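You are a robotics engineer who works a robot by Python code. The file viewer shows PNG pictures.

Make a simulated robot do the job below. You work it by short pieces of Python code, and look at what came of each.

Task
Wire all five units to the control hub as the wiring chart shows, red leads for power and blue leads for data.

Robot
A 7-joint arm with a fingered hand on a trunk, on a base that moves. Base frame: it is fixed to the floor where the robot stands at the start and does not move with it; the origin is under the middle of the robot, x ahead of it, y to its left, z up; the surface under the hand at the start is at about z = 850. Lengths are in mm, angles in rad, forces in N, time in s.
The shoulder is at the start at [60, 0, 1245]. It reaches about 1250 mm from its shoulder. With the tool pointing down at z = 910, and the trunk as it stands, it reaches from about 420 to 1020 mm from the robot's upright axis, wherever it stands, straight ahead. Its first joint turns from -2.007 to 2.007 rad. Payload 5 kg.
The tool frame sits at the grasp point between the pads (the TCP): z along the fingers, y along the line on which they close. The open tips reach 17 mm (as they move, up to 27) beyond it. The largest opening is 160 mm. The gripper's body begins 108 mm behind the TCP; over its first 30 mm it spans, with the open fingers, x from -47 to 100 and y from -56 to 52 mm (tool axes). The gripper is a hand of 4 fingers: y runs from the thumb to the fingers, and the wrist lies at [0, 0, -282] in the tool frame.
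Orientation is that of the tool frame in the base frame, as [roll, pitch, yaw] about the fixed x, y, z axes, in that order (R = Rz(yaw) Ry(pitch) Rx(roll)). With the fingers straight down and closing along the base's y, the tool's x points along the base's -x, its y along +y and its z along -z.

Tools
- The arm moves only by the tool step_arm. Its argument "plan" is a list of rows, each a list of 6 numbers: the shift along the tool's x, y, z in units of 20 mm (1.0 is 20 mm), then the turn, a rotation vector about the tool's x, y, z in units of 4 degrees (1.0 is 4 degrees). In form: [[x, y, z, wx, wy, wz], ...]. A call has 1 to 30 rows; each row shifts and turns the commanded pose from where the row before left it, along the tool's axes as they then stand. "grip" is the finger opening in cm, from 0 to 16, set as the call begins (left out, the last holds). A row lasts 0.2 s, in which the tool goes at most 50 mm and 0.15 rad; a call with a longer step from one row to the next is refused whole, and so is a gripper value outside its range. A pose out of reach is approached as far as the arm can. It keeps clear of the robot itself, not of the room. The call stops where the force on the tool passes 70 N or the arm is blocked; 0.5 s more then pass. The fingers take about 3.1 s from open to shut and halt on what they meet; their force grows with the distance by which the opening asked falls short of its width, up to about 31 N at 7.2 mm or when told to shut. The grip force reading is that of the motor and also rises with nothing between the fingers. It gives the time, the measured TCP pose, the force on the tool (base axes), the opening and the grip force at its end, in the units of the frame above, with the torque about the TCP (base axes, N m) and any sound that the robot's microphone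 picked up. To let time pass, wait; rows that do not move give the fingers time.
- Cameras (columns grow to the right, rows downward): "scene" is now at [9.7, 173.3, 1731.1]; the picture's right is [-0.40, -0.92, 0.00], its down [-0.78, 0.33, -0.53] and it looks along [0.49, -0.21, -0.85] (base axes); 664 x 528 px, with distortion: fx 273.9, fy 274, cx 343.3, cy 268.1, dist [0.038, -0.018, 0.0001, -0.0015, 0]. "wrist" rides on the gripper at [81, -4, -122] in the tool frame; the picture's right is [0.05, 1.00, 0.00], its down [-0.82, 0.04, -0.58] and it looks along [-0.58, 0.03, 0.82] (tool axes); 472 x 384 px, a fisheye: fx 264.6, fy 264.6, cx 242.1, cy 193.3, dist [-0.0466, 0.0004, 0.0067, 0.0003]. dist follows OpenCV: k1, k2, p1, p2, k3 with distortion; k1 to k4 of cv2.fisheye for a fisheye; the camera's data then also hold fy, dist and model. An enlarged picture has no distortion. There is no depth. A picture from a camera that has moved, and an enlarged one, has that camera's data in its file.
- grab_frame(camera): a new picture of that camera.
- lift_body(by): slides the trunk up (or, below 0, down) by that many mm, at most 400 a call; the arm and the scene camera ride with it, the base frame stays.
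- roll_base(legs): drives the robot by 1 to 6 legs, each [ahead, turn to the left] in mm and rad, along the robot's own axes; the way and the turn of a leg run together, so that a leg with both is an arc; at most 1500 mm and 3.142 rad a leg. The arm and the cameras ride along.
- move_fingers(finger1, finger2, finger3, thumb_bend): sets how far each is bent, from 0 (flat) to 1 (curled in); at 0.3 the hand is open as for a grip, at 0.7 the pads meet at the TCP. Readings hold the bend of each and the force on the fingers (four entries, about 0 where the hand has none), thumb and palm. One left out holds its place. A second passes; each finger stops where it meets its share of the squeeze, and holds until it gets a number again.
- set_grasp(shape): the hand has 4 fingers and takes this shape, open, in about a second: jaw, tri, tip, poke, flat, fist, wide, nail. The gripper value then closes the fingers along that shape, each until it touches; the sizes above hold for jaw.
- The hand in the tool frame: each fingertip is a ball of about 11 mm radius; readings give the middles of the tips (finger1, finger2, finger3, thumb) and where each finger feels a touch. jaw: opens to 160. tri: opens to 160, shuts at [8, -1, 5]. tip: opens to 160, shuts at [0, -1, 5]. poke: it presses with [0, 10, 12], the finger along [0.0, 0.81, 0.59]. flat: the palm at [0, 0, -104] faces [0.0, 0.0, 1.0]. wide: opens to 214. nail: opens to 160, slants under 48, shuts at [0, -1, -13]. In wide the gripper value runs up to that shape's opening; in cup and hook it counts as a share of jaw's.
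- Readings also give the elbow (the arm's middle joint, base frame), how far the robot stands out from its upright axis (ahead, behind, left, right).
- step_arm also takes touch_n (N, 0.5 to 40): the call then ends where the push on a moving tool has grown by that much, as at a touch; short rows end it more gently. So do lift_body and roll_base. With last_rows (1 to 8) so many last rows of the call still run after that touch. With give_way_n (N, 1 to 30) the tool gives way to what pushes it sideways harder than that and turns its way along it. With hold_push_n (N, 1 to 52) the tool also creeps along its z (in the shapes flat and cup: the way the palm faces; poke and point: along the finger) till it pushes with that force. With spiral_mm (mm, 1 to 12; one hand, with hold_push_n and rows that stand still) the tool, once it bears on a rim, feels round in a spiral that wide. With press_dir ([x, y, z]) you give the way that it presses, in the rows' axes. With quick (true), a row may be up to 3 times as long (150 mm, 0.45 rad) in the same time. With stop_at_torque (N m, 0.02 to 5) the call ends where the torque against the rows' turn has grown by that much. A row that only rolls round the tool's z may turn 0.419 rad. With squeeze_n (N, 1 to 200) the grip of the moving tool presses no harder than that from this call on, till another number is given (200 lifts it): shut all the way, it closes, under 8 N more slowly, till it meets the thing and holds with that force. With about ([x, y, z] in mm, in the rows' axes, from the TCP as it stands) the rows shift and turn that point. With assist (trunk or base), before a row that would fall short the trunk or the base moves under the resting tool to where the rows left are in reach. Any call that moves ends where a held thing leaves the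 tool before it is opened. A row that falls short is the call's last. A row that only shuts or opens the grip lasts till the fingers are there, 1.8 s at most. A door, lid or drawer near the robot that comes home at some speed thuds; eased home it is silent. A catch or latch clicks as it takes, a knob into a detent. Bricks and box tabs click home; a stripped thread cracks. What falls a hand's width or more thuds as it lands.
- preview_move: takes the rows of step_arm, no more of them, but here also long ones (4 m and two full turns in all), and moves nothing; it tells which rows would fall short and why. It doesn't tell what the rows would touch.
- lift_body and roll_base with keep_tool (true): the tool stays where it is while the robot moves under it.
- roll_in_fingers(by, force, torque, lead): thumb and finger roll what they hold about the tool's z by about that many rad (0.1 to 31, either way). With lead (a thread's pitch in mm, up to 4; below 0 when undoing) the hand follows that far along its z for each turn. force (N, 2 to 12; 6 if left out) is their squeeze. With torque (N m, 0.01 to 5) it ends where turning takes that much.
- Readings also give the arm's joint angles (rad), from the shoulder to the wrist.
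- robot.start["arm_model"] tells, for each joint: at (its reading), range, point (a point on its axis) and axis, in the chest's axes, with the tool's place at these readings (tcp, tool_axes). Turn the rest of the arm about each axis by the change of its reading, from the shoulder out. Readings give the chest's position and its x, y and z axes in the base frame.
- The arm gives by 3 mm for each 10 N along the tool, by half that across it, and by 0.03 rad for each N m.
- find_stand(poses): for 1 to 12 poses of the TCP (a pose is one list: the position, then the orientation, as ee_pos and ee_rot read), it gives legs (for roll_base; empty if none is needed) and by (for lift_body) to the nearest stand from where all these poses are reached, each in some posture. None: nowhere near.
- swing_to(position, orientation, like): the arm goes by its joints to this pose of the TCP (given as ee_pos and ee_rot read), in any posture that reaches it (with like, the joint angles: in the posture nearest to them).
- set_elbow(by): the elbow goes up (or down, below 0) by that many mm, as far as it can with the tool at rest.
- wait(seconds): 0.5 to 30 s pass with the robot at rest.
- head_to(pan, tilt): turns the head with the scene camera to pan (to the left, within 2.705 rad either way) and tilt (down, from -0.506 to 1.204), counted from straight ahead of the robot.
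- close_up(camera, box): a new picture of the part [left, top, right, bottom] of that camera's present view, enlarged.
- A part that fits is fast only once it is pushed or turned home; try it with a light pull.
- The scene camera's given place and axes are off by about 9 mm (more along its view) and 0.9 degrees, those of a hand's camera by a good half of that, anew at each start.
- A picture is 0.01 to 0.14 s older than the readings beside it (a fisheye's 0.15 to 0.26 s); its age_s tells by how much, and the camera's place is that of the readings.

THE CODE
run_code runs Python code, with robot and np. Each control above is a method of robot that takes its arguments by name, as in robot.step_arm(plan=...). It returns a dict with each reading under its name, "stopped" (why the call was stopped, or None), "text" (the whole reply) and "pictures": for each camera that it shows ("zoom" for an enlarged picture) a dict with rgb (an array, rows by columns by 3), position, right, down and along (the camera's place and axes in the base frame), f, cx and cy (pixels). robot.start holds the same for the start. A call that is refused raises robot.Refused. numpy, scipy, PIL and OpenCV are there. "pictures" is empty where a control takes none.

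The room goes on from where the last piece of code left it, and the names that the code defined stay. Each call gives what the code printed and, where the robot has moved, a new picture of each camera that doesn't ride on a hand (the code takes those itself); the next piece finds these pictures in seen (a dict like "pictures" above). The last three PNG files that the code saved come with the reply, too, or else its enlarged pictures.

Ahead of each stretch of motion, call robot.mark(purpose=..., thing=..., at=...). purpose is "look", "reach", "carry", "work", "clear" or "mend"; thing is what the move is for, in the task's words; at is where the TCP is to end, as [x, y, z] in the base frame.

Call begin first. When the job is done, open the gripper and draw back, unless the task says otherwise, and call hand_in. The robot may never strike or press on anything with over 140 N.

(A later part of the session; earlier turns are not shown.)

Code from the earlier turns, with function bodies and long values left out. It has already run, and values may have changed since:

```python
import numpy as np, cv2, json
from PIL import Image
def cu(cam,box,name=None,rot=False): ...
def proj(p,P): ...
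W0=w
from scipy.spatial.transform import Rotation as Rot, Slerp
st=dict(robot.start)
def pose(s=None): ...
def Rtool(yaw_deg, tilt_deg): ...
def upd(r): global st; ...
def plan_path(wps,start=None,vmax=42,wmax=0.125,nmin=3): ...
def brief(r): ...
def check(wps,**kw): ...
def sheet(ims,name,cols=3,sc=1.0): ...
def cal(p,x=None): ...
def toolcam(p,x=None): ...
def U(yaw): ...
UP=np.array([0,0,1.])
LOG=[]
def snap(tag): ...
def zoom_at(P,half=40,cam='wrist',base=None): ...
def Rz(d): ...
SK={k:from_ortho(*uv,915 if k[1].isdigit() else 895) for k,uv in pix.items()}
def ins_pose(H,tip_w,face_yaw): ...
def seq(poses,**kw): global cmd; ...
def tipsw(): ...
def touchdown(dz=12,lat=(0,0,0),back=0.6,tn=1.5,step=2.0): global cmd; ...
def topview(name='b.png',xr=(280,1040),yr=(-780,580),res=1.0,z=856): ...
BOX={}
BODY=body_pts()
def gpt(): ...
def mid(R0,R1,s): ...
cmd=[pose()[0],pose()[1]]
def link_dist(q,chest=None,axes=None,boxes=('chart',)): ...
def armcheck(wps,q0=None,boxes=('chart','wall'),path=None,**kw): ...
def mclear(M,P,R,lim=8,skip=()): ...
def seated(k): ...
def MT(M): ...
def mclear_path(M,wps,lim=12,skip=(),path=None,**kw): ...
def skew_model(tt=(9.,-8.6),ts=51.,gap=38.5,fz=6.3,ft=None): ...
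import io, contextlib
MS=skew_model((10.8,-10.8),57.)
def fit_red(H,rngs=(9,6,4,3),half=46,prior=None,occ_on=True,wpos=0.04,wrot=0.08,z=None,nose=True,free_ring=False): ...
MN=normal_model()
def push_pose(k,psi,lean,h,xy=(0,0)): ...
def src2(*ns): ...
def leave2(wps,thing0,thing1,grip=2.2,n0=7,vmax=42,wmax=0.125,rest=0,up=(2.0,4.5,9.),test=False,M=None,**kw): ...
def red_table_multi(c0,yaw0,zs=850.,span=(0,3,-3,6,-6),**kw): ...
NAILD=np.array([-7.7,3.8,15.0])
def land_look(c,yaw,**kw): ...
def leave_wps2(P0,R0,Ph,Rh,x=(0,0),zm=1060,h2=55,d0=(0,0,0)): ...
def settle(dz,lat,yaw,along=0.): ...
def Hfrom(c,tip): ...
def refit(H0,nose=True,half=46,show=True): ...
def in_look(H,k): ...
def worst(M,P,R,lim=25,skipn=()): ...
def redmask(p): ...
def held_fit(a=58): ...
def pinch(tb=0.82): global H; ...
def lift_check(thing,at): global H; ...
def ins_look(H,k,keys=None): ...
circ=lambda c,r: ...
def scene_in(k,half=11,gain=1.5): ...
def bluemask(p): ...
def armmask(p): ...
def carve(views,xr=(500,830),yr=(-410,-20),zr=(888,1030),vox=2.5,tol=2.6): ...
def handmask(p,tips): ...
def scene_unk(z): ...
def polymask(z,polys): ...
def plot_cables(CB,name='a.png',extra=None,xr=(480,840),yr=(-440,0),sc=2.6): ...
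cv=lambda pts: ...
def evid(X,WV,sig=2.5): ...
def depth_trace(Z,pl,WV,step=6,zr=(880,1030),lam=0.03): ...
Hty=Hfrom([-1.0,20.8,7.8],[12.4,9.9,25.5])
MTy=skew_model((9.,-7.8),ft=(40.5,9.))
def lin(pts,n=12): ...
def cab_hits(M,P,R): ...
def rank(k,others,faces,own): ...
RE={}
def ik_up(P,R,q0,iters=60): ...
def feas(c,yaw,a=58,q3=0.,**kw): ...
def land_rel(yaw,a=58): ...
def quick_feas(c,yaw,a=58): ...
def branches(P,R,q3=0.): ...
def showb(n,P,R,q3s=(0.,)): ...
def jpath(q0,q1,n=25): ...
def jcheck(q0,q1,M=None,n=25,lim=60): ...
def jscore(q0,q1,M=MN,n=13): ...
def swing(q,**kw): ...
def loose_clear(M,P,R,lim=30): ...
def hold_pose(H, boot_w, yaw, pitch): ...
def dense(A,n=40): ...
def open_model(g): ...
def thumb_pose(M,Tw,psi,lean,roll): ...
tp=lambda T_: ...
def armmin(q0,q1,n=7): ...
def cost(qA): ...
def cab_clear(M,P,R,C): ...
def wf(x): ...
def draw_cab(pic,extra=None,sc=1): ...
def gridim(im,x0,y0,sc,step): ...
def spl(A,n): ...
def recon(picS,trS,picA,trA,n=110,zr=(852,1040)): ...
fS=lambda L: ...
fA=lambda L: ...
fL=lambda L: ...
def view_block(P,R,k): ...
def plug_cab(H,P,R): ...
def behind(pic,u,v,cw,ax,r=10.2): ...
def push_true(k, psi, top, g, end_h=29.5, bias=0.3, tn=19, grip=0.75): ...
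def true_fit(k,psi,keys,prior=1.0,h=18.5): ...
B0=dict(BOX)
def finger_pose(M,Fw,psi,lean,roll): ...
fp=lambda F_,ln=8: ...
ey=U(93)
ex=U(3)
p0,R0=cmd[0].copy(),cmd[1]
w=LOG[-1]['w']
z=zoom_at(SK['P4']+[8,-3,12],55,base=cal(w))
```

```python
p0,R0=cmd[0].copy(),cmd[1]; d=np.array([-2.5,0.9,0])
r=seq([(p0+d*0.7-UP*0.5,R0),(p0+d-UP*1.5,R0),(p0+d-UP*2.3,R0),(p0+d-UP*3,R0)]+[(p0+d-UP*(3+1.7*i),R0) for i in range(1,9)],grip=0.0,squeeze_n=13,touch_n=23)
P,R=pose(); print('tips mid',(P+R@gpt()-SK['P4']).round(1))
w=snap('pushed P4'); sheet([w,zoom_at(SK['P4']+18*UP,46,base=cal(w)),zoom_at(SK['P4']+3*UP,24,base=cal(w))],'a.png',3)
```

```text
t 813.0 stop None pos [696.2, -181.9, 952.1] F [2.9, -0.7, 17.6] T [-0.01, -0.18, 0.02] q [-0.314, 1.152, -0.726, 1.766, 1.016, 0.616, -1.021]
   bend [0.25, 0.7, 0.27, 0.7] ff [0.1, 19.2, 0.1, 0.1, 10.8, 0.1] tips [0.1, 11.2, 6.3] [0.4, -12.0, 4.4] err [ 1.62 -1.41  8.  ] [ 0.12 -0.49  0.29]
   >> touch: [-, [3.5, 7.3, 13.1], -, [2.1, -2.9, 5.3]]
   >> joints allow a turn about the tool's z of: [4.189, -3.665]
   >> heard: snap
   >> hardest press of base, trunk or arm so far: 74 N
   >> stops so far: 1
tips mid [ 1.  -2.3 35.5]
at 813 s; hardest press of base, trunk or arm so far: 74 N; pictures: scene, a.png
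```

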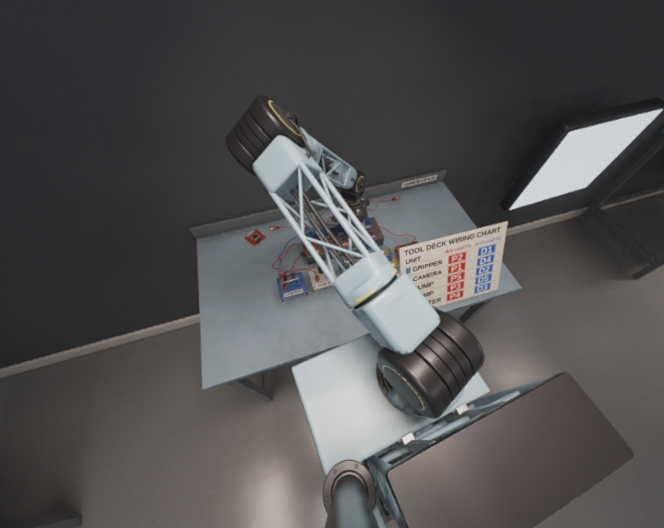

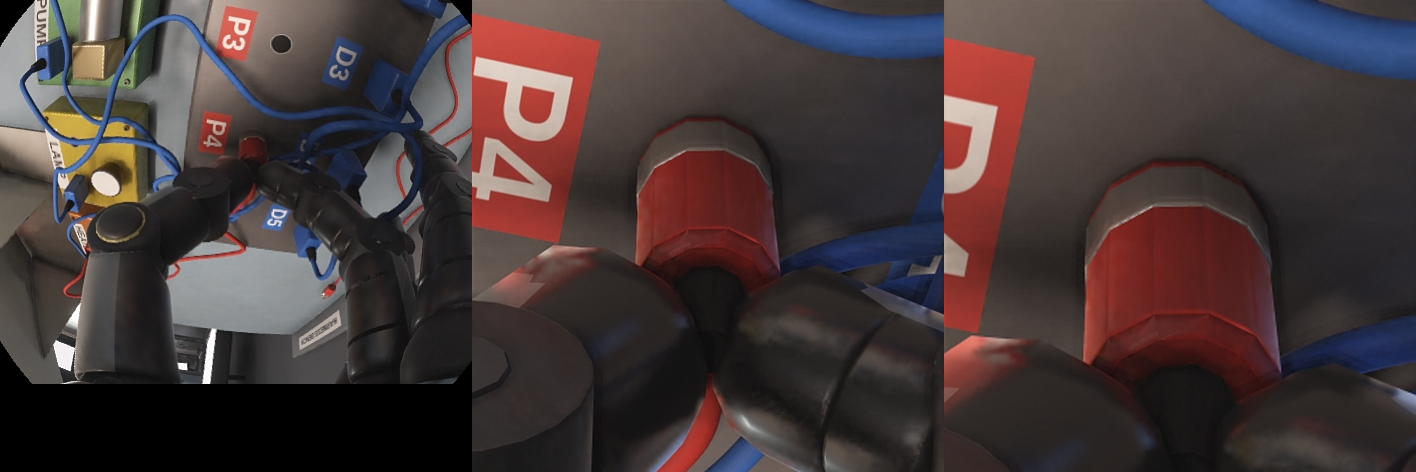

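```python
BOX.clear(); BOX.update(B0); seated('P4'); BOX.pop('looseR5l',None)
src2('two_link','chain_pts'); print(BODY[:6],len(BODY),NAILD,MS['T'],MS['F'],MS['beta'])
FT=np.array([[0,125.1,-15],[0.21,102.5,1.9],[0.3,91,6],[0.465,58.5,6.5],[0.48,54.5,5.7],[0.51,48.5,7.5],[0.55,39.3,9],[0.58,33.5,9],[0.64,23,6.3],[0.7,11,6]])
def ftip(b): return (np.interp(b,FT[:,0],FT[:,1]),np.interp(b,FT[:,0],FT[:,2]))
def row_model(tt=(10.3,-10.3),b2=0.49,b1=0.49,b3=0.49,ts=51.):
    M=skew_model(tt=tt,ft=ftip(b2),ts=ts); keep=(M['ks']!=0)&(M['ks']!=2); ks=[M['ks'][keep]]; pt=[M['pt'][keep]]; rad=[M['rad'][keep]]
    for k,x,b in ((0,30,b1),(2,-30,b3)):
        M1=skew_model(tt=tt,ft=ftip(b),ts=ts); m=M1['ks']==1; ks.append(np.full(m.sum(),k)); pt.append(M1['pt'][m]+[x,0,0]); rad.append(M1['rad'][m])
    return dict(M,ks=np.concatenate(ks),pt=np.vstack(pt),rad=np.concatenate(rad))
def top_pose(c,hyaw,a=0,along=0.,gap=0.8,hT=12.3,hF=12.8,T=(0,10.3,-10.3),F=(0,39.3,9),extra=0.):
    # hand heading hyaw; thumb centre beside the plug, 'along' toward the camera side
    T=np.array(T,float); F=np.array(F,float); e=(F-T)/np.linalg.norm(F-T); Q=np.stack([[1,0,0],e,np.cross([1,0,0],e)],1)
    ro=-np.degrees(np.arcsin((hF-hT)/np.linalg.norm(F-T)))-extra; R=Rot.from_rotvec(np.radians(ro)*U(hyaw)).as_matrix()@Rtool(hyaw,a)@Q.T
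    lat=np.sqrt((20.3+gap)**2-(hT-8.4)**2); Tw=np.array([c[0],c[1],850+hT])+along*U(hyaw)+lat*U(hyaw+90); return Tw-R@T,R
for nm,c_,hy in (('R4r',RE['R4r'][0],88.5),('R3r',RE['R3r'][0],84.6),('R3l',np.array([957,148,858.4]),86)):
    for b2,b13 in ((0.49,0.49),(0.52,0.52),(0.52,0.56)):
        P_,R_=top_pose(c_,hy); Mr=row_model(b2=b2,b1=b13,b3=b13); print(nm,b2,b13,dict(sorted(mclear(MT(Mr),P_,R_,lim=16).items(),key=lambda x:x[1])))
    print((P_+R_@np.array([0,39.3,9])).round(1)); showb(nm,P_,R_,q3s=(-0.5,0,0.4))
```

```text
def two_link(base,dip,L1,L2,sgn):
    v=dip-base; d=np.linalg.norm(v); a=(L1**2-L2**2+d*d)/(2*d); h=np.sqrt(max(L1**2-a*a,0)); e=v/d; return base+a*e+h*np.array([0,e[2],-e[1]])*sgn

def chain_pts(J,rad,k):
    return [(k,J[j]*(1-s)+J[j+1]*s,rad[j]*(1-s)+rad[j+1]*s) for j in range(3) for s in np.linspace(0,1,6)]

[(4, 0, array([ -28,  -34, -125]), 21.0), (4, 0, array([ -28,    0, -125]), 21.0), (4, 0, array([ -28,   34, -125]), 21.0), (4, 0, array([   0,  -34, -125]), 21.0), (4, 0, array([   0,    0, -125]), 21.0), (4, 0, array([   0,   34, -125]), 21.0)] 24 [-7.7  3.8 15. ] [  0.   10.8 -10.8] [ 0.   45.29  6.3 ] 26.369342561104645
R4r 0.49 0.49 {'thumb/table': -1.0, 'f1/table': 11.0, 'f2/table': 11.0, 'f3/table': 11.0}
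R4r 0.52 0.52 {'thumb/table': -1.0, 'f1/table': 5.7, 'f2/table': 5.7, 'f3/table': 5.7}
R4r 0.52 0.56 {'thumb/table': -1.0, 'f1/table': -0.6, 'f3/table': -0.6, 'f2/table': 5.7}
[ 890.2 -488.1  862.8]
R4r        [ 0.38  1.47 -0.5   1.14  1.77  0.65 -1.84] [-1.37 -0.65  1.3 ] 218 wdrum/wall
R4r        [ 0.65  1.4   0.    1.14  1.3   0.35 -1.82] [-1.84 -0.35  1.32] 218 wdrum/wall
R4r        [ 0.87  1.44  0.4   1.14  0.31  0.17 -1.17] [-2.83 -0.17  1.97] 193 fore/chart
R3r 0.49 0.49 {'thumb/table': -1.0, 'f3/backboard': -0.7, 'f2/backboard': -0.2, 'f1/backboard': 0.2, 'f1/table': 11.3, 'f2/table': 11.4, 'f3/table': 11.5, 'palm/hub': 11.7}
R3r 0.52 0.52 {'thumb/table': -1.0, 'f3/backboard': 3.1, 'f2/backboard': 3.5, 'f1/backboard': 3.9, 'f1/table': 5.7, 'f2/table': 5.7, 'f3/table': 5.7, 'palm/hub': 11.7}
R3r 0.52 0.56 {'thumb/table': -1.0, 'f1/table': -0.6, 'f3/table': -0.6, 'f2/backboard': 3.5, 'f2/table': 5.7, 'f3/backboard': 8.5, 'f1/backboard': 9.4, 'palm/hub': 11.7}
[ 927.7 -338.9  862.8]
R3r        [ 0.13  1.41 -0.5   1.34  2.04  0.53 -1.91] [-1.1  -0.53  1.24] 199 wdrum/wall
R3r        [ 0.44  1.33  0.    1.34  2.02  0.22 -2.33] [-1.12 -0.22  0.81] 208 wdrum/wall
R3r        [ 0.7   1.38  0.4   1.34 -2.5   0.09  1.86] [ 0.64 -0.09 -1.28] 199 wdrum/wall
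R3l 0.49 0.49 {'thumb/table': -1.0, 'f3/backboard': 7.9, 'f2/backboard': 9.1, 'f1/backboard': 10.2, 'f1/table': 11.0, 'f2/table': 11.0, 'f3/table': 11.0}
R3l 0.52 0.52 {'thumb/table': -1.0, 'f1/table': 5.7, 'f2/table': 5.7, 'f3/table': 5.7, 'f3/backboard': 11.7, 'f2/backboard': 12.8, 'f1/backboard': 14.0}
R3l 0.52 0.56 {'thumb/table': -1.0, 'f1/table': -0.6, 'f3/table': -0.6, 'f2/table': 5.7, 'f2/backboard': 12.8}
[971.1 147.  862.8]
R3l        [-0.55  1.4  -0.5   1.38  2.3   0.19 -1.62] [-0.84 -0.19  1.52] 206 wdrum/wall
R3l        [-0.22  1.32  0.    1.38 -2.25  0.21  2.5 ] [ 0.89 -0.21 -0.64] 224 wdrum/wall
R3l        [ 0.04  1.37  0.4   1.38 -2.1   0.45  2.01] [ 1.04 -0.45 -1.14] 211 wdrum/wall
at 813 s; hardest press of base, trunk or arm so far: 74 N; pictures: none, as the robot has not moved
```

```python
def rank2(k,faces,others=(),Hh=None,M=None):
    Bk=dict(BOX); Hh=Hh or Hty; M=M or MTy
    for j in others: seated(j)
    for f in faces:
        Pi,Ri=ins_pose(Hh,SK[k]-5*UP,f); a=worst(M,Pi,Ri); Pp,Rp=push_pose(k,f,25,33.); b=worst(MN,Pp,Rp); s=''
        if a[0]>2:
            br=branches(Pi,Ri,0.); s='skew %4.1f %-14s %s view %s %s'%(a[0],a[1],cab_hits(M,Pi,Ri),view_block(*ins_pose(Hh,SK[k]+12*UP,f),k),None if br is None else (br[0][4:].round(2).tolist(),min(link_dist(br[0],boxes=('chart','wall')).values())))
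        if s or b[0]>8: print('%4d'%f,s,'| push %.1f %s %s'%(b[0],b[1],cab_hits(MN,Pp,Rp)) if b[0]>4 else '')
    BOX.clear(); BOX.update(Bk)
print('Lp'); rank2('Lp',range(-120,200,10))
print('P3'); rank2('P3',range(-60,200,15),others=('Lp',))
```

```text
Lp
 -90  | push 9.0 thumb/bulb {'thumb': -1}
 -80  | push 10.1 f1/gussetL {'thumb': -1}
 -70 skew  3.9 thumb/bulb     {'f2': -7, 'thumb': -13, 'palm': -22} view 40.4 ([0.02, 1.24, 2.27], 219) 
 -60 skew  7.0 thumb/bulb     {'f2': -11, 'thumb': -10, 'palm': -17} view 21.6 ([-0.07, 1.23, 2.21], 220) 
   0  | push 8.2 f2/bootLd {'f2': -3, 'thumb': 0}
  10  | push 10.0 f2/plugLd {'f2': 0}
  20  | push 11.9 f2/bulb {'f2': 2}
  30 skew  2.2 f2/bulb        {'f1': -10, 'f2': -6} view 13.8 ([-1.31, 0.78, 2.24], 243) | push 7.6 f1/hub {'f2': 3}
  60 skew  2.7 f2/bulb        {'f1': -10, 'f2': -9} view 35.5 ([-2.06, 0.86, 2.54], 180) 
  70 skew  3.0 f2/bulb        {'f1': -12, 'f2': -6} view 39.3 ([-2.3, 0.95, 2.58], 158) 
  80 skew  2.8 f2/bulb        {'f1': -8, 'f2': -4} view 41.6 ([-2.52, 1.06, 2.57], 137) 
  90 skew  6.7 f2/bulb        {'f1': -2, 'f2': -1} view 42.4 ([-2.73, 1.16, 2.5], 118) 
 100 skew  7.0 palm/chart     {'f1': 0, 'f2': 2} view 42.0 ([-2.94, 1.22, 2.38], 103) 
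 120  | push 13.1 f2/bulb {'f1': 3, 'f2': -5}
P3
 -60  | push 16.2 thumb/hub {'f1': -6, 'f2': 1, 'thumb': -8}
 -45  | push 16.2 thumb/hub {'f1': -11, 'f2': 0}
 -30  | push 16.2 thumb/hub {'f1': 2, 'f2': 0}
 -15  | push 16.2 thumb/hub {'f2': -3, 'f3': -5}
  15  | push 10.0 f1/plugD5 {'f1': 0, 'f2': -8}
  30 skew  5.2 thumb/plugP2   {'f2': 0} view 46.9 ([-0.91, 0.96, 1.83], 232) | push 16.2 thumb/hub {'f2': -6, 'f3': -6}
  45 skew 12.2 thumb/hub      {} view 51.5 ([-1.19, 0.84, 1.9], 282) | push 16.2 thumb/hub {'f2': -8}
  60 skew 12.2 thumb/hub      {'f1': -1} view 43.0 ([-1.54, 0.77, 2.04], 322) | push 15.3 f2/bootD3 {'f2': -11}
  75 skew 12.2 thumb/hub      {'f1': -3} view 37.4 ([-1.95, 0.76, 2.2], 265) | push 15.3 f2/bootD3 {'f2': -4}
  90 skew 12.2 thumb/hub      {'thumb': 0} view 36.9 ([-2.36, 0.81, 2.3], 207) | push 16.2 thumb/hub {}
 105 skew 12.2 thumb/hub      {'thumb': -9} view 36.8 ([-2.73, 0.88, 2.32], 149) | push 13.1 f1/bootD2 {}
 120 skew 12.2 thumb/hub      {'thumb': -12} view 26.7 ([-3.08, 0.91, 2.27], 94) | push 11.9 f1/plugD1 {}
 135 skew 12.2 thumb/hub      {'thumb': -11} view 13.0 ([2.86, 0.88, 2.21], 56) 
 150 skew 10.8 wrist/chart    {'thumb': -13, 'palm': 2} view 0.6 ([2.5, 0.81, 2.21], 65) 
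 180  | push 12.7 f3/bootP1 {'thumb': 1}
 195  | push 16.2 thumb/hub {'thumb': 1}
at 813 s; hardest press of base, trunk or arm so far: 74 N; pictures: none, as the robot has not moved
```

```python
for c_ in ((770,-570),(760,-600),(790,-560)):
    for yw in (-75,-65,-50,-35):
        print(c_,yw,feas(c_,yw))
c4,y4=RE['R4r']; HY=y4+180; Pg,Rg=top_pose(c4,HY,along=4); Ph=Pg+UP*32+8*U(HY+90)
Mr=row_model(); P0,R0=cmd[0].copy(),cmd[1]
wps=[(P0+UP*45,R0),(P0+[15,-20,105],mid(R0,Rg,0.15)),((P0+Ph)/2*[1,1,0]+UP*1055,mid(R0,Rg,0.55)),(Ph+UP*60+0.08*(P0-Ph)*[1,1,0],mid(R0,Rg,0.97)),(Ph,Rg)]
pth,qs=leave2(wps,'','',test=True); print(np.array(qs)[::2].round(2)); print([(i,cab_hits(MN,*p)) for i,p in enumerate(pth) if cab_hits(MN,*p)])
```

```text
(770, -570) -75 ((47.6, 'palm/backboard'), [0.39, 1.81, 0.0, 0.41, 1.91, -1.19, 0.28], [-1.23, 1.19, -2.86], 84, 'wdrum/wall')
(770, -570) -65 ((38.1, 'wrist/hub'), [0.39, 1.64, 0.0, 0.81, -1.45, 1.02, -2.65], [1.69, -1.02, 0.49], 117, 'wdrum/wall')
(770, -570) -50 ((11.1, 'wrist/bootD5'), [0.42, 1.53, 0.0, 1.12, -1.84, 0.87, -2.4], [1.3, -0.87, 0.74], 175, 'wdrum/wall')
(770, -570) -35 ((28.1, 'wrist/hub'), [0.48, 1.46, 0.0, 1.31, -2.29, 0.81, -2.16], [0.85, -0.81, 0.98], 196, 'fore/chart')
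(760, -600) -75 ((54.0, 'palm/backboard'), [0.42, 1.83, 0.0, 0.37, 1.91, -1.18, 0.24], [-1.24, 1.18, -2.9], 92, 'wdrum/wall')
(760, -600) -65 ((42.6, 'wrist/hub'), [0.43, 1.65, 0.0, 0.79, -1.47, 0.99, -2.67], [1.67, -0.99, 0.47], 124, 'wdrum/wall')
(760, -600) -50 ((32.7, 'wrist/hub'), [0.46, 1.53, 0.0, 1.1, -1.87, 0.84, -2.41], [1.27, -0.84, 0.74], 181, 'wdrum/wall')
(760, -600) -35 ((44.4, 'wrist/hub'), [0.52, 1.47, 0.0, 1.3, -2.34, 0.79, -2.16], [0.81, -0.79, 0.99], 188, 'fore/chart')
(790, -560) -75 ((29.9, 'palm/backboard'), 'out of reach')
(790, -560) -65 ((47.5, 'wrist/hub'), [0.37, 1.68, 0.0, 0.71, -1.4, 1.04, -2.72], [1.74, -1.04, 0.42], 100, 'wdrum/wall')
(790, -560) -50 ((6.0, 'wrist/bootD5'), [0.4, 1.55, 0.0, 1.06, -1.79, 0.87, -2.45], [1.35, -0.87, 0.69], 157, 'wdrum/wall')
(790, -560) -35 ((23.8, 'wrist/plugD5'), [0.45, 1.48, 0.0, 1.27, -2.24, 0.8, -2.2], [0.9, -0.8, 0.94], 206, 'fore/chart')
17 every row is in reach
arm axis distances {} end q [ 0.45  1.36 -0.34  1.22  1.66  0.56 -1.9 ] elbow [ 500. -231. 1456.]
   min|q6| 0.52 elbow z min 1456 {'f2/plugP4': (-6.2, '1/17'), 'thumb/plugP4': (-3.0, '1/17'), 'f2/bootP4': (-2.4, '1/17'), 'thumb/bootP4': (0.3, '1/17'), 'f3/wall': (1.6, '17/17'), 'f1/wall': (6.5, '17/17'), 'thumb/table': (4.1, '17/17')}
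[[-0.32  1.17 -0.73  1.76  1.01  0.62 -1.01]
 [-0.32  1.16 -0.73  1.77  1.01  0.63 -1.01]
 [-0.34  1.08 -0.78  1.8   0.98  0.66 -1.01]
 [-0.25  0.98 -0.75  1.81  1.04  0.62 -1.13]
 [-0.05  0.97 -0.65  1.74  1.17  0.56 -1.34]
 [ 0.14  1.01 -0.53  1.65  1.34  0.53 -1.56]
 [ 0.3   1.12 -0.42  1.52  1.53  0.52 -1.77]
 [ 0.42  1.26 -0.35  1.34  1.65  0.56 -1.9 ]
 [ 0.45  1.36 -0.34  1.22  1.66  0.56 -1.9 ]]
[(0, {'f1': -1, 'f2': -12, 'thumb': -2}), (1, {'f1': 1, 'f2': -11, 'thumb': -2}), (2, {'f2': -11, 'thumb': -2}), (3, {'f2': -6, 'thumb': -3})]
at 813 s; hardest press of base, trunk or arm so far: 74 N; pictures: scene
```

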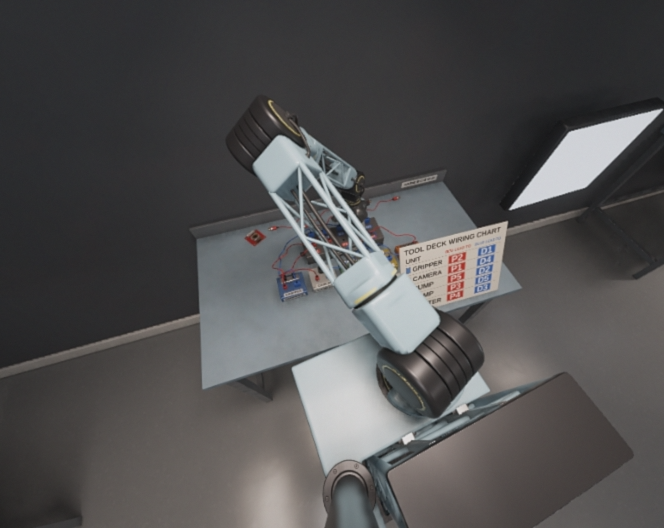

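```python
Ph=Pg+UP*48+34*U(HY+90)
wps=[(P0+UP*45,R0),(P0+[15,-20,105],mid(R0,Rg,0.15)),((P0+Ph)/2*[1,1,0]+UP*1055,mid(R0,Rg,0.55)),(Ph+UP*55+0.08*(P0-Ph)*[1,1,0],mid(R0,Rg,0.97)),(Ph,Rg)]
print(mclear_path(MN,wps,lim=30))
r=leave2(wps,'red plug seated in hub socket P4','red lead for the lamp, right plug',at=Pg,rest=0)
assert not r['stopped']
r=upd(robot.move_fingers(finger1=0.48,finger2=0.48,finger3=0.48,thumb_bend=0.82)); brief(r); print(st['fingertips'])
w=snap('hover R4r'); c4b,y4b,Hq=red_table_multi(c4,y4); sheet([w,Hq['im']],'a.png',2,sc=1.3)
T_=topview('b.png',xr=(480,900),yr=(-420,60),res=0.5)
```

```text
{'f2/bootD4': (25.9, '1/13'), 'f2/plugP4': (3.8, '1/13'), 'thumb/plugP4': (9.6, '1/13'), 'f2/bootP4': (-0.6, '1/13'), 'thumb/bootP4': (2.7, '1/13'), 'f3/wall': (27.5, '13/13'), 'thumb/table': (20.1, '13/13')}
t 814.9 stop None pos [721.3, -232.1, 1050.4] F [-1.0, 0.0, 0.4] T [0.01, 0.0, -0.01] q [-0.22, 0.965, -0.733, 1.813, 1.03, 0.597, -1.143]
   bend [0.02, 0.64, 0.01, 0.64] ff [0.0, 0.0, 0.0, 0.1, 0.0, 0.0] tips [0.2, 22.4, 7.5] [-0.1, -23.7, 3.8] err [ 0.34 -0.02 -0.12] [-0.09  0.11  0.09]
   >> joints allow a turn about the tool's z of: [4.189, -3.491]
   >> hardest press of base, trunk or arm so far: 74 N
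   >> stops so far: 1
t 817.3 stop None pos [819.2, -482.5, 896.3] F [-0.2, 0.5, -0.9] T [-0.02, -0.05, 0.01] q [0.469, 1.299, -0.33, 1.325, 1.695, 0.567, -1.988]
   bend [0.02, 0.64, 0.01, 0.64] ff [0.0, 0.0, 0.1, 0.0, 0.0, 0.0] tips [0.2, 22.4, 7.5] [-0.1, -23.7, 3.8] err [ 0.39 -0.26  0.32] [-0.06 -0.    0.22]
   >> joints allow a turn about the tool's z of: [4.887, -1.047]
   >> hardest press of base, trunk or arm so far: 74 N
   >> stops so far: 1
t 818.6 stop None pos [819.7, -482.9, 896.6] F [0.1, -0.12, 0.24] T [-0.01, 0.01, 0.0] q [0.469, 1.299, -0.332, 1.323, 1.695, 0.569, -1.988]
   bend [0.3, 0.48, 0.31, 0.82] ff [0.0, 0.0, 0.0, 0.1, 0.1, 0.1] tips [0.7, 54.7, 6.4] [-0.1, 11.1, -12.0] err [ 0.89 -0.66  0.62] [ 0.06 -0.06  0.22]
   >> hardest press of base, trunk or arm so far: 74 N
   >> stops so far: 1
[[29.8, 89.2, 6.9], [0.7, 54.7, 6.4], [-29.4, 88.5, 6.5], [-0.1, 11.1, -12.0]]
[(152, [876.8, -488.8, 858.9], np.float64(-93.0)), (152, [876.8, -488.8, 858.9], np.float64(-93.0)), (152, [876.8, -488.8, 858.9], np.float64(-93.0)), (151, [876.7, -488.7, 859.0], np.float64(-93.0))]
at 819 s; hardest press of base, trunk or arm so far: 74 N; pictures: scene, a.png, b.png
```

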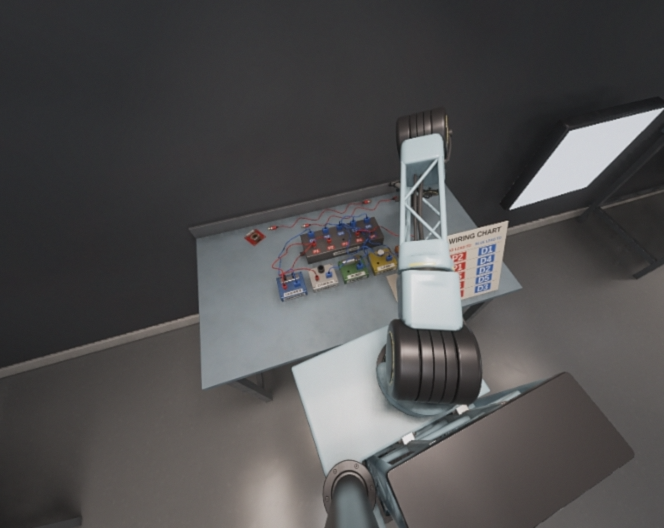

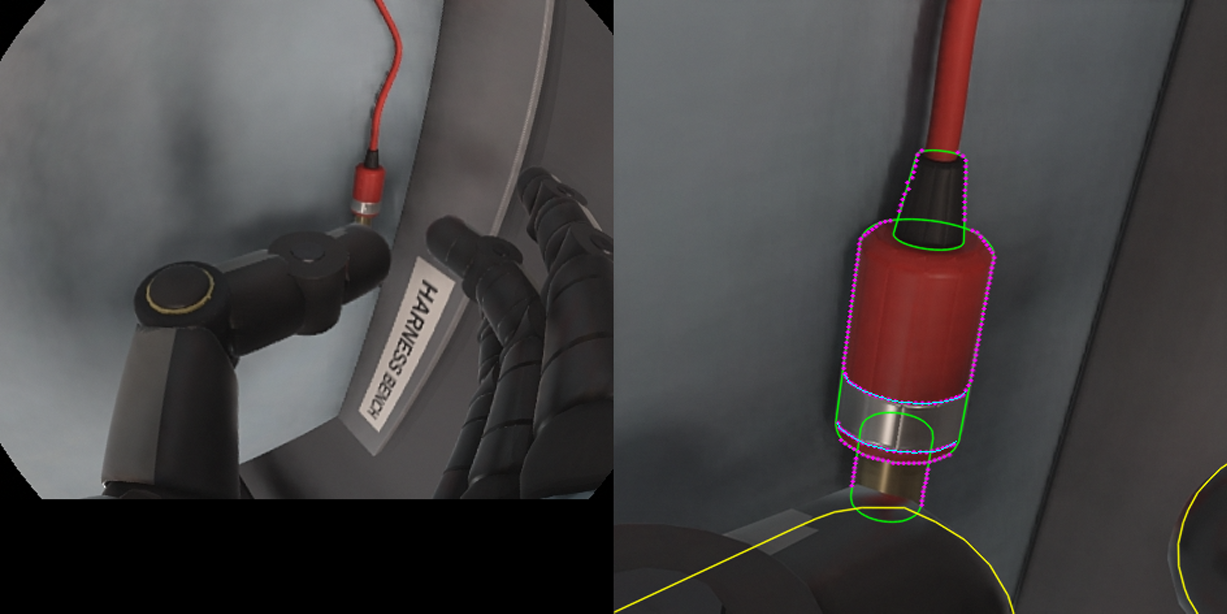

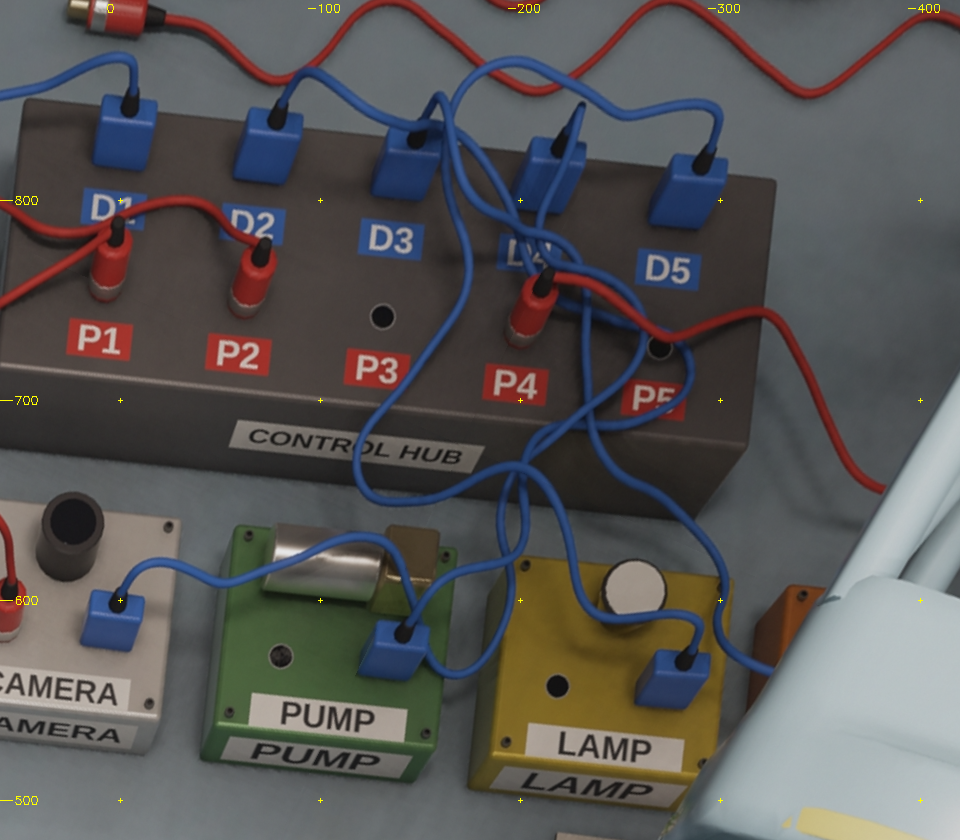

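```python
HY=y4b+180+1; Pg,Rg=top_pose(c4b,HY,along=3); off=pose()[0]-cmd[0]
Pm=Pg+UP*22+22*U(HY+90); print(mclear(MT(row_model(b1=0.3,b3=0.3)),Pm,Rg,lim=20))
r=seq(plan_path([(Pm-off*0.5,Rg)],vmax=11)); print(st['fingertips'])
```

```text
{'f1/backboard': 10.1, 'f3/backboard': 5.7}
t 820.1 stop None pos [831.8, -484.5, 869.2] F [0.3, -0.8, 0.9] T [-0.01, 0.0, 0.03] q [0.473, 1.356, -0.323, 1.253, 1.689, 0.552, -1.957]
   bend [0.43, 0.48, 0.43, 0.82] ff [0.1, 0.0, 0.0, 0.1, 0.0, 0.0] tips [0.7, 54.7, 6.4] [-0.1, 11.1, -12.0] err [ 0.74 -0.66 -0.47] [-0.11  0.    0.25]
   >> joints allow a turn about the tool's z of: [4.887, -1.047]
   >> hardest press of base, trunk or arm so far: 74 N
   >> stops so far: 1
[[30.5, 64.1, 7.7], [0.7, 54.7, 6.4], [-29.6, 63.8, 8.5], [-0.1, 11.1, -12.0]]
at 820 s; hardest press of base, trunk or arm so far: 74 N; pictures: scene
```

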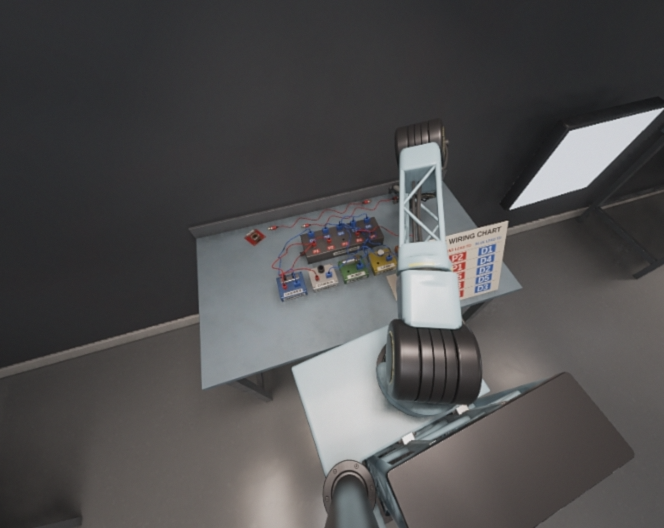

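```python
ul=U(HY+90); off=(pose()[0]-cmd[0])*0.7
print(mclear(MT(row_model(b2=0.48,b1=0.44,b3=0.44)),Pg,Rg,lim=20))
r=seq(plan_path([(Pg-off+UP*14+5*ul,Rg),(Pg-off+UP*4+0.8*ul,Rg)],vmax=9))
r=touchdown(dz=7,back=0.3,tn=1.5,step=1.2); print('tips z',(tipsw()[:,2]-850).round(1),st['fingertips'])
c4c,y4c=land_look(c4b,y4b)
```

```text
{'f1/backboard': 13.5, 'f2/backboard': 19.1, 'f3/backboard': 9.1, 'f1/table': 18.3, 'f2/table': 12.8, 'f3/table': 18.3, 'thumb/table': -1.0}
t 821.6 stop None pos [852.5, -484.5, 851.0] F [-0.1, 0.0, 0.4] T [0.01, 0.05, -0.02] q [0.466, 1.412, -0.326, 1.161, 1.644, 0.541, -1.876]
   bend [0.48, 0.48, 0.48, 0.82] ff [0.0, 0.0, 0.1, 0.1, 0.0, 0.1] tips [0.7, 54.7, 6.4] [-0.1, 11.1, -12.0] err [ 0.33 -0.04 -1.31] [-0.11  0.    0.25]
   >> joints allow a turn about the tool's z of: [4.887, -1.222]
   >> hardest press of base, trunk or arm so far: 74 N
   >> stops so far: 1
t 823.4 stop None pos [852.5, -484.6, 851.0] F [1.5, -0.4, 1.9] T [-0.02, 0.04, 0.02] q [0.468, 1.412, -0.326, 1.159, 1.644, 0.541, -1.876]
   bend [0.48, 0.48, 0.48, 0.77] ff [0.0, 0.0, 0.0, 0.1, 2.4, 0.1] tips [0.7, 54.7, 6.4] [0.3, 5.7, -9.0] err [0. 0. 0.] [-0.01 -0.17  0.2 ]
   >> touch: [-, -, -, [0.0, -0.9, 1.4]]
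   >> joints allow a turn about the tool's z of: [4.887, -1.222]
   >> a touch in row 3; it went on from row 7
   >> hardest press of base, trunk or arm so far: 74 N
   >> stops so far: 1
tips z [27.2 26.8 26.3 11.6] [[29.8, 54.7, 6.0], [0.7, 54.7, 6.4], [-30.4, 54.8, 7.1], [0.3, 5.7, -9.0]]
red: c [-4.52 23.37 11.17] tip [-29.22  23.33  10.98] axis [-1.   -0.   -0.01] med 0.27 [50, 23, 20] [10, 11] ring 
   lying at [ 877.92 -489.93  855.09] yaw -92.2 pitch 0.3
1 along -5.4 lat 23.0 up 21.7
3 along -4.7 lat -26.0 up 6.6
at 823 s; hardest press of base, trunk or arm so far: 74 N; pictures: scene, a.png
```

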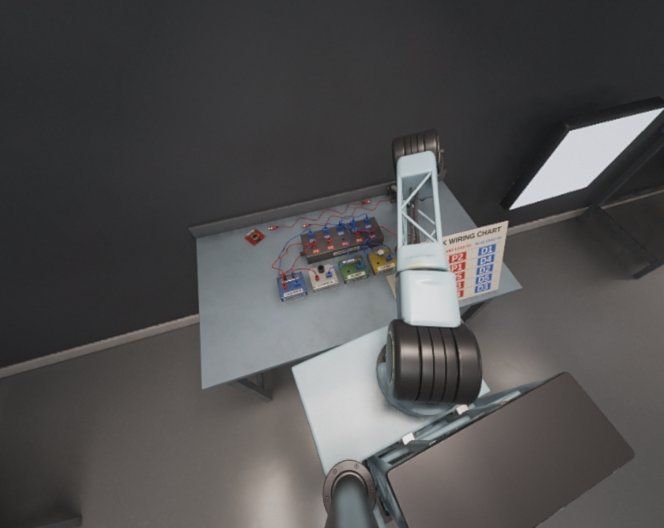

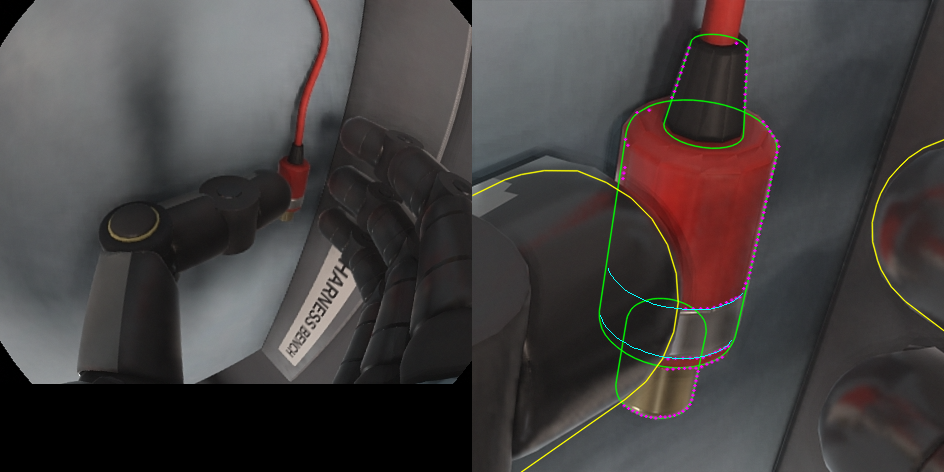

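```python
p0,R0=cmd[0].copy(),cmd[1]
r=seq([(p0+UP*2.0,R0),(p0+UP*2.8-ul*1.5,R0),(p0+UP*1.8-ul*2.5,R0)]); print('tips z',(tipsw()[:,2]-850).round(1),st['fingertips'])
c4c,y4c=land_look(c4b,y4b)
```

```text
t 824.4 stop None pos [855.0, -485.0, 852.8] F [-0.4, 0.6, -0.4] T [0.02, 0.0, 0.0] q [0.466, 1.414, -0.33, 1.152, 1.634, 0.543, -1.862]
   bend [0.48, 0.48, 0.48, 0.82] ff [0.0, 0.1, 0.0, 0.1, 0.1, 0.0] tips [0.7, 54.7, 6.4] [0.3, 8.5, -7.4] err [ 0.   -0.31  0.  ] [ 0.11 -0.01  0.31]
   >> joints allow a turn about the tool's z of: [4.712, -1.222]
   >> hardest press of base, trunk or arm so far: 74 N
   >> stops so far: 1
tips z [28.9 28.5 27.9 13.7] [[29.8, 54.7, 6.0], [0.7, 54.7, 6.4], [-30.4, 54.8, 7.1], [0.3, 8.5, -7.4]]
red: c [-3.16 22.24  9.36] tip [-27.86  22.62   9.75] axis [-1.    0.02  0.02] med 0.32 [54, 20, 21] [6, 6] ring 
   lying at [ 878.53 -488.87  857.66] yaw -90.5 pitch -0.4
1 along -3.3 lat 25.2 up 20.8
3 along -3.9 lat -20.7 up 6.1
at 824 s; hardest press of base, trunk or arm so far: 74 N; pictures: scene, a.png
```

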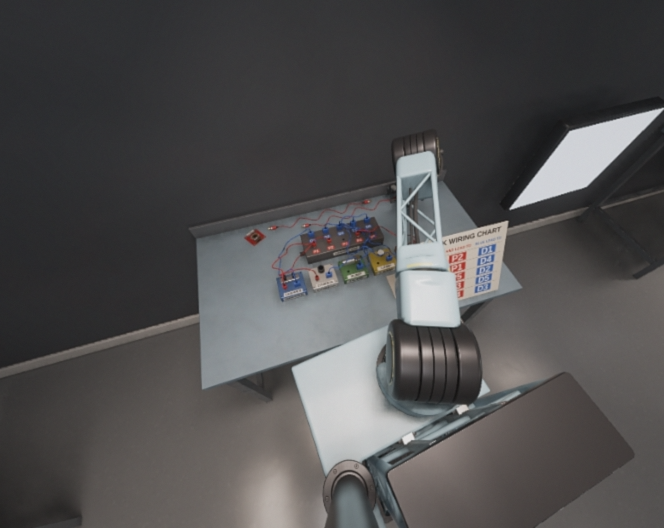

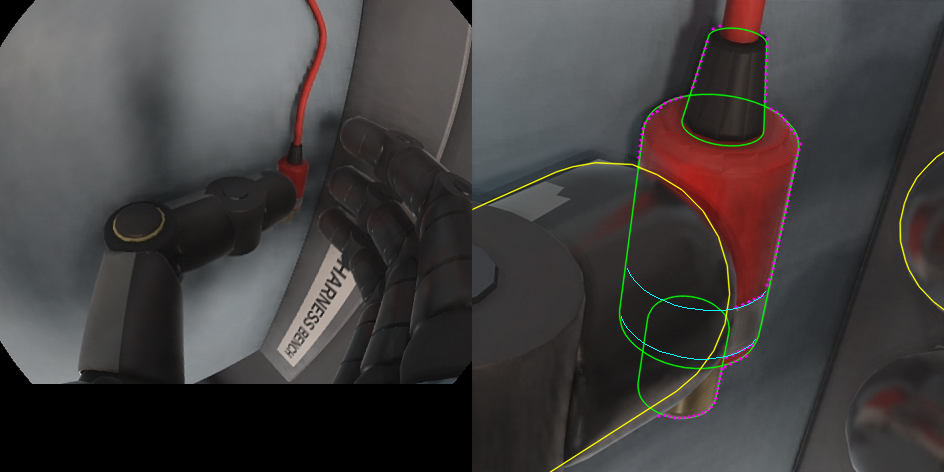

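```python
def top_fit(cw,yw):
    w=snap('top'); P,R=pose(); H0=dict(kind='red',c=R.T@(cw-P),R=R.T@Rz(yw)); Hq=refit_free(H0); return w,Hq
def refit_free(H0,half=46):
    best_=None; u,v=proj(toolcam(W0),H0['c'])[0]; z=cu('wrist',[int(u-half),int(v-half),int(u-half)+2*half,int(v-half)+2*half])
    for d in ((0,0,0),(2,0,0),(-2,0,0),(0,2,0),(0,-2,0),(0,0,2),(0,0,-2)):
        with contextlib.redirect_stdout(io.StringIO()):
            try: Hf=fit_red(dict(c=H0['c']+H0['R']@np.array(d,float),R=H0['R']),rngs=(12,7,4,3),z=z)
            except Exception: continue
        if best_ is None or Hf['inl']>best_['inl']: best_=Hf
    t=np.array(st['fingertips']); ax=best_['R'][:,0]; e=t[1]-t[3]; e/=np.linalg.norm(e); n=np.cross(ax,e); n*=np.sign(n[2]); m=best_['c']-(t[1]+t[3])/2
    print('inl %.0f'%best_['inl'],'c',best_['c'].round(1),'axis',ax.round(2),'plug beyond pinch line %.1f'%(m@n),'back %.1f'%(m@ax),'forces',st['finger forces']); return best_
p0,R0=cmd[0].copy(),cmd[1]; Rr=Rot.from_rotvec(np.radians(2.0)*U(HY)).as_matrix()@R0; Tt=np.array([0,8.5,-7.4]); p1=p0+R0@Tt-Rr@Tt-UP*1.2
print((Rr@(np.array([0,38.7,9.2])-Tt))[2],(R0@(np.array([0,38.7,9.2])-Tt))[2])
r=seq([((p0+p1)/2,mid(R0,Rr,0.5)),(p1,Rr)]); print('tips z',(tipsw()[:,2]-850).round(1))
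r=upd(robot.move_fingers(finger2=0.66)); brief(r); print('tips z',(tipsw()[:,2]-850).round(1))
w,Ht=top_fit(c4c,y4c); sheet([w,Ht['im']],'a.png',2)
```

```text
2.2062599241127843 3.405140226767618
t 825.3 stop None pos [855.3, -485.8, 851.2] F [0.8, -0.4, -0.2] T [0.0, 0.01, 0.01] q [0.447, 1.421, -0.36, 1.134, 1.571, 0.55, -1.775]
   bend [0.48, 0.48, 0.48, 0.82] ff [0.0, 0.0, 0.1, 0.1, 0.0, 0.0] tips [0.7, 54.7, 6.4] [0.3, 8.5, -7.4] err [ 0.68 -1.13 -0.51] [-0.06 -0.17  0.31]
   >> joints allow a turn about the tool's z of: [4.712, -1.222]
   >> hardest press of base, trunk or arm so far: 74 N
   >> stops so far: 1
tips z [25.6 25.3 24.8 12. ]
t 826.3 stop None pos [856.2, -485.3, 853.0] F [0.44, 0.1, 1.05] T [0.04, -0.08, -0.01] q [0.447, 1.419, -0.358, 1.133, 1.573, 0.55, -1.777]
   bend [0.48, 0.56, 0.48, 0.82] ff [0.1, 5.5, 0.1, 0.0, 1.8, 0.0] tips [0.2, 37.1, 9.1] [0.6, 8.1, -8.2] err [ 1.58 -0.63  1.29] [-0.18 -0.28  0.37]
   >> touch: [-, [0.6, 29.2, 7.1], -, [-0.1, 14.5, 1.2]]
   >> hardest press of base, trunk or arm so far: 74 N
   >> stops so far: 1
tips z [27.5 15.4 26.8 14.3]
inl 60 c [-2.9 22.2  7.7] axis [-1.    0.02  0.03] plug beyond pinch line 6.4 back 3.5 forces [0.1, 5.5, 0.1, 0.0, 1.8, 0.0]
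at 826 s; hardest press of base, trunk or arm so far: 74 N; pictures: scene, a.png
```

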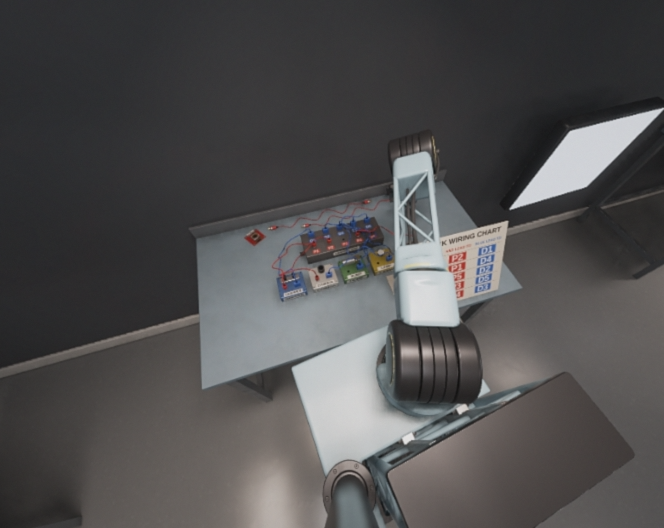

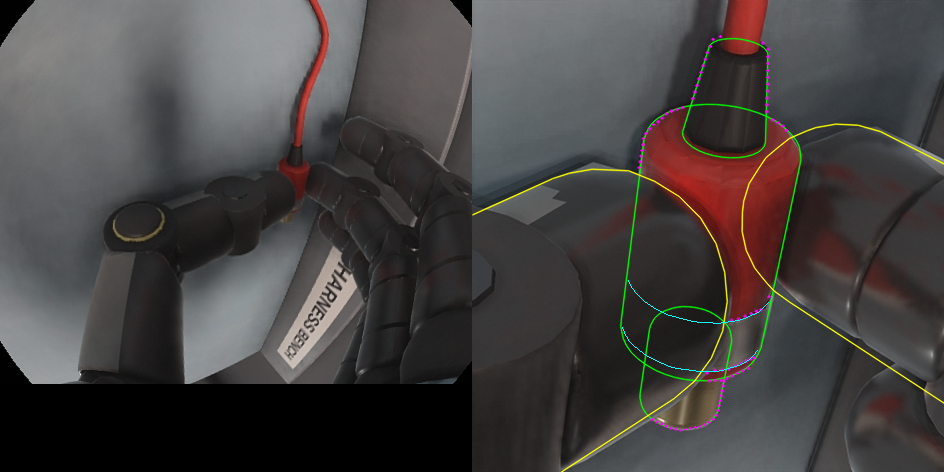

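```python
robot.mark(purpose='carry',thing='red lead for the lamp: bring its right plug away from the backboard',at=[745.,-620.,851.])
Pset0=(cmd[0].copy(),cmd[1].copy()); p0,R0=Pset0
r=seq([(p0+UP*h+ul*l,R0) for h,l in ((1.5,0),(3.5,0.5),(6.5,1.5))])
w=snap('top lifted'); Ht=refit_free(Ht); P,R=pose(); print('plug z',(P+R@Ht['c'])[2]); sheet([w,Ht['im']],'a.png',2)
```

```text
t 827.2 stop None pos [853.3, -485.7, 856.5] F [0.0, -0.1, 0.0] T [0.0, -0.01, 0.0] q [0.447, 1.408, -0.36, 1.147, 1.569, 0.55, -1.778]
   bend [0.48, 0.57, 0.48, 0.81] ff [0.0, 3.4, 0.1, 0.0, 3.7, 0.0] tips [0.3, 34.6, 9.4] [0.5, 7.1, -7.1] err [ 0.18 -1.08 -1.71] [-0.06  0.01  0.31]
   >> touch: [-, [-0.3, 26.1, 8.5], -, [-0.2, 13.0, 2.8]]
   >> joints allow a turn about the tool's z of: [4.712, -1.222]
   >> hardest press of base, trunk or arm so far: 74 N
   >> stops so far: 1
inl 50 c [-2.6 18.9  9.1] axis [-1.    0.01  0.04] plug beyond pinch line 7.7 back 3.3 forces [0.0, 3.4, 0.1, 0.0, 3.7, 0.0]
plug z 859.0286513673655
at 827 s; hardest press of base, trunk or arm so far: 74 N; pictures: scene, a.png
```

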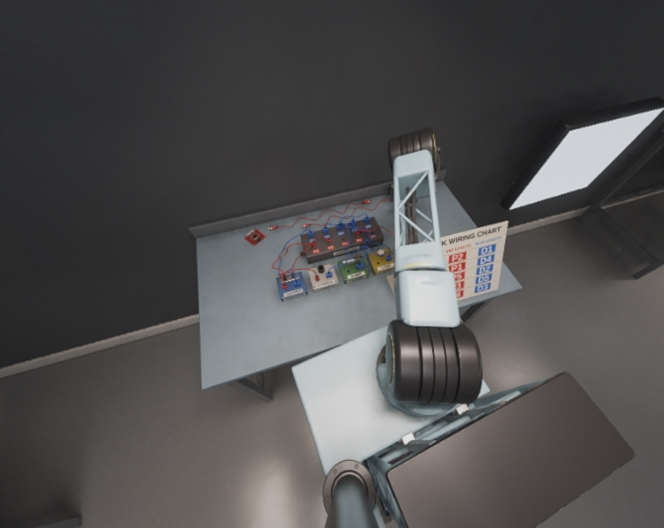

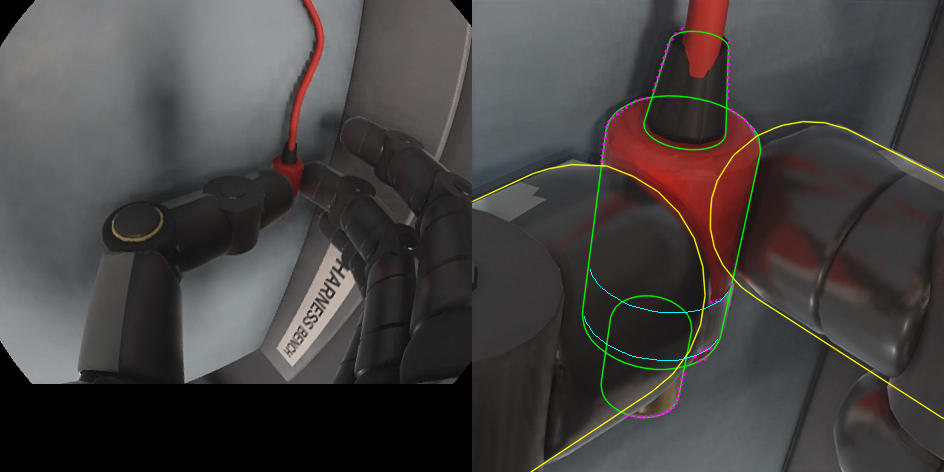

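```python
p0,R0=cmd[0].copy(),cmd[1]; cw0=p0+R0@Ht['c']; P,R=pose(); cread=P+R@Ht['c']
def mv(xy,dyaw,dz): Rn=Rz(dyaw)@R0; return np.array([xy[0],xy[1],cw0[2]+dz])+(cw0-cread)*[1,1,0]-Rn@Ht['c'],Rn
wps=[mv((825,-500),10,3),mv((752,-545),38,4),mv((768,-600),56,2.5)]
kw=dict(vmax=18,wmax=0.09); print(check(wps,**kw)); qs=armcheck(wps,**kw); print(np.array(qs)[::2].round(2)); print(mclear_path(row_model(b2=0.57,tt=(7,-7)),wps,lim=25,**kw))
```

```text
would fall short: row 13, 14 (row 13: the arm is stretched; short by 14.0 mm and 0.07 rad; the last pose is in reach with the trunk moved by -150.0 mm; with assist the robot looks for a place from which the rows are in reach)
arm axis distances {'elbow/chart': (123, '12/14')} end q [ 0.76  1.68 -0.51  0.45  1.12  1.34 -2.15] elbow [ 401. -356. 1295.]
[[ 0.45  1.4  -0.36  1.16  1.57  0.56 -1.81]
 [ 0.5   1.39 -0.35  1.19  1.55  0.64 -1.93]
 [ 0.55  1.4  -0.37  1.17  1.47  0.75 -2.03]
 [ 0.6   1.43 -0.4   1.09  1.38  0.88 -2.1 ]
 [ 0.65  1.48 -0.43  0.97  1.29  1.02 -2.16]
 [ 0.72  1.59 -0.47  0.69  1.19  1.18 -2.13]
 [ 0.76  1.68 -0.5   0.45  1.13  1.32 -2.12]]
{'f3/backboard': (24.1, '1/14'), 'f1/table': (19.7, '1/14'), 'f2/table': (7.5, '1/14'), 'f3/table': (19.7, '1/14'), 'thumb/table': (6.1, '1/14')}
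at 827 s; hardest press of base, trunk or arm so far: 74 N; pictures: scene
```

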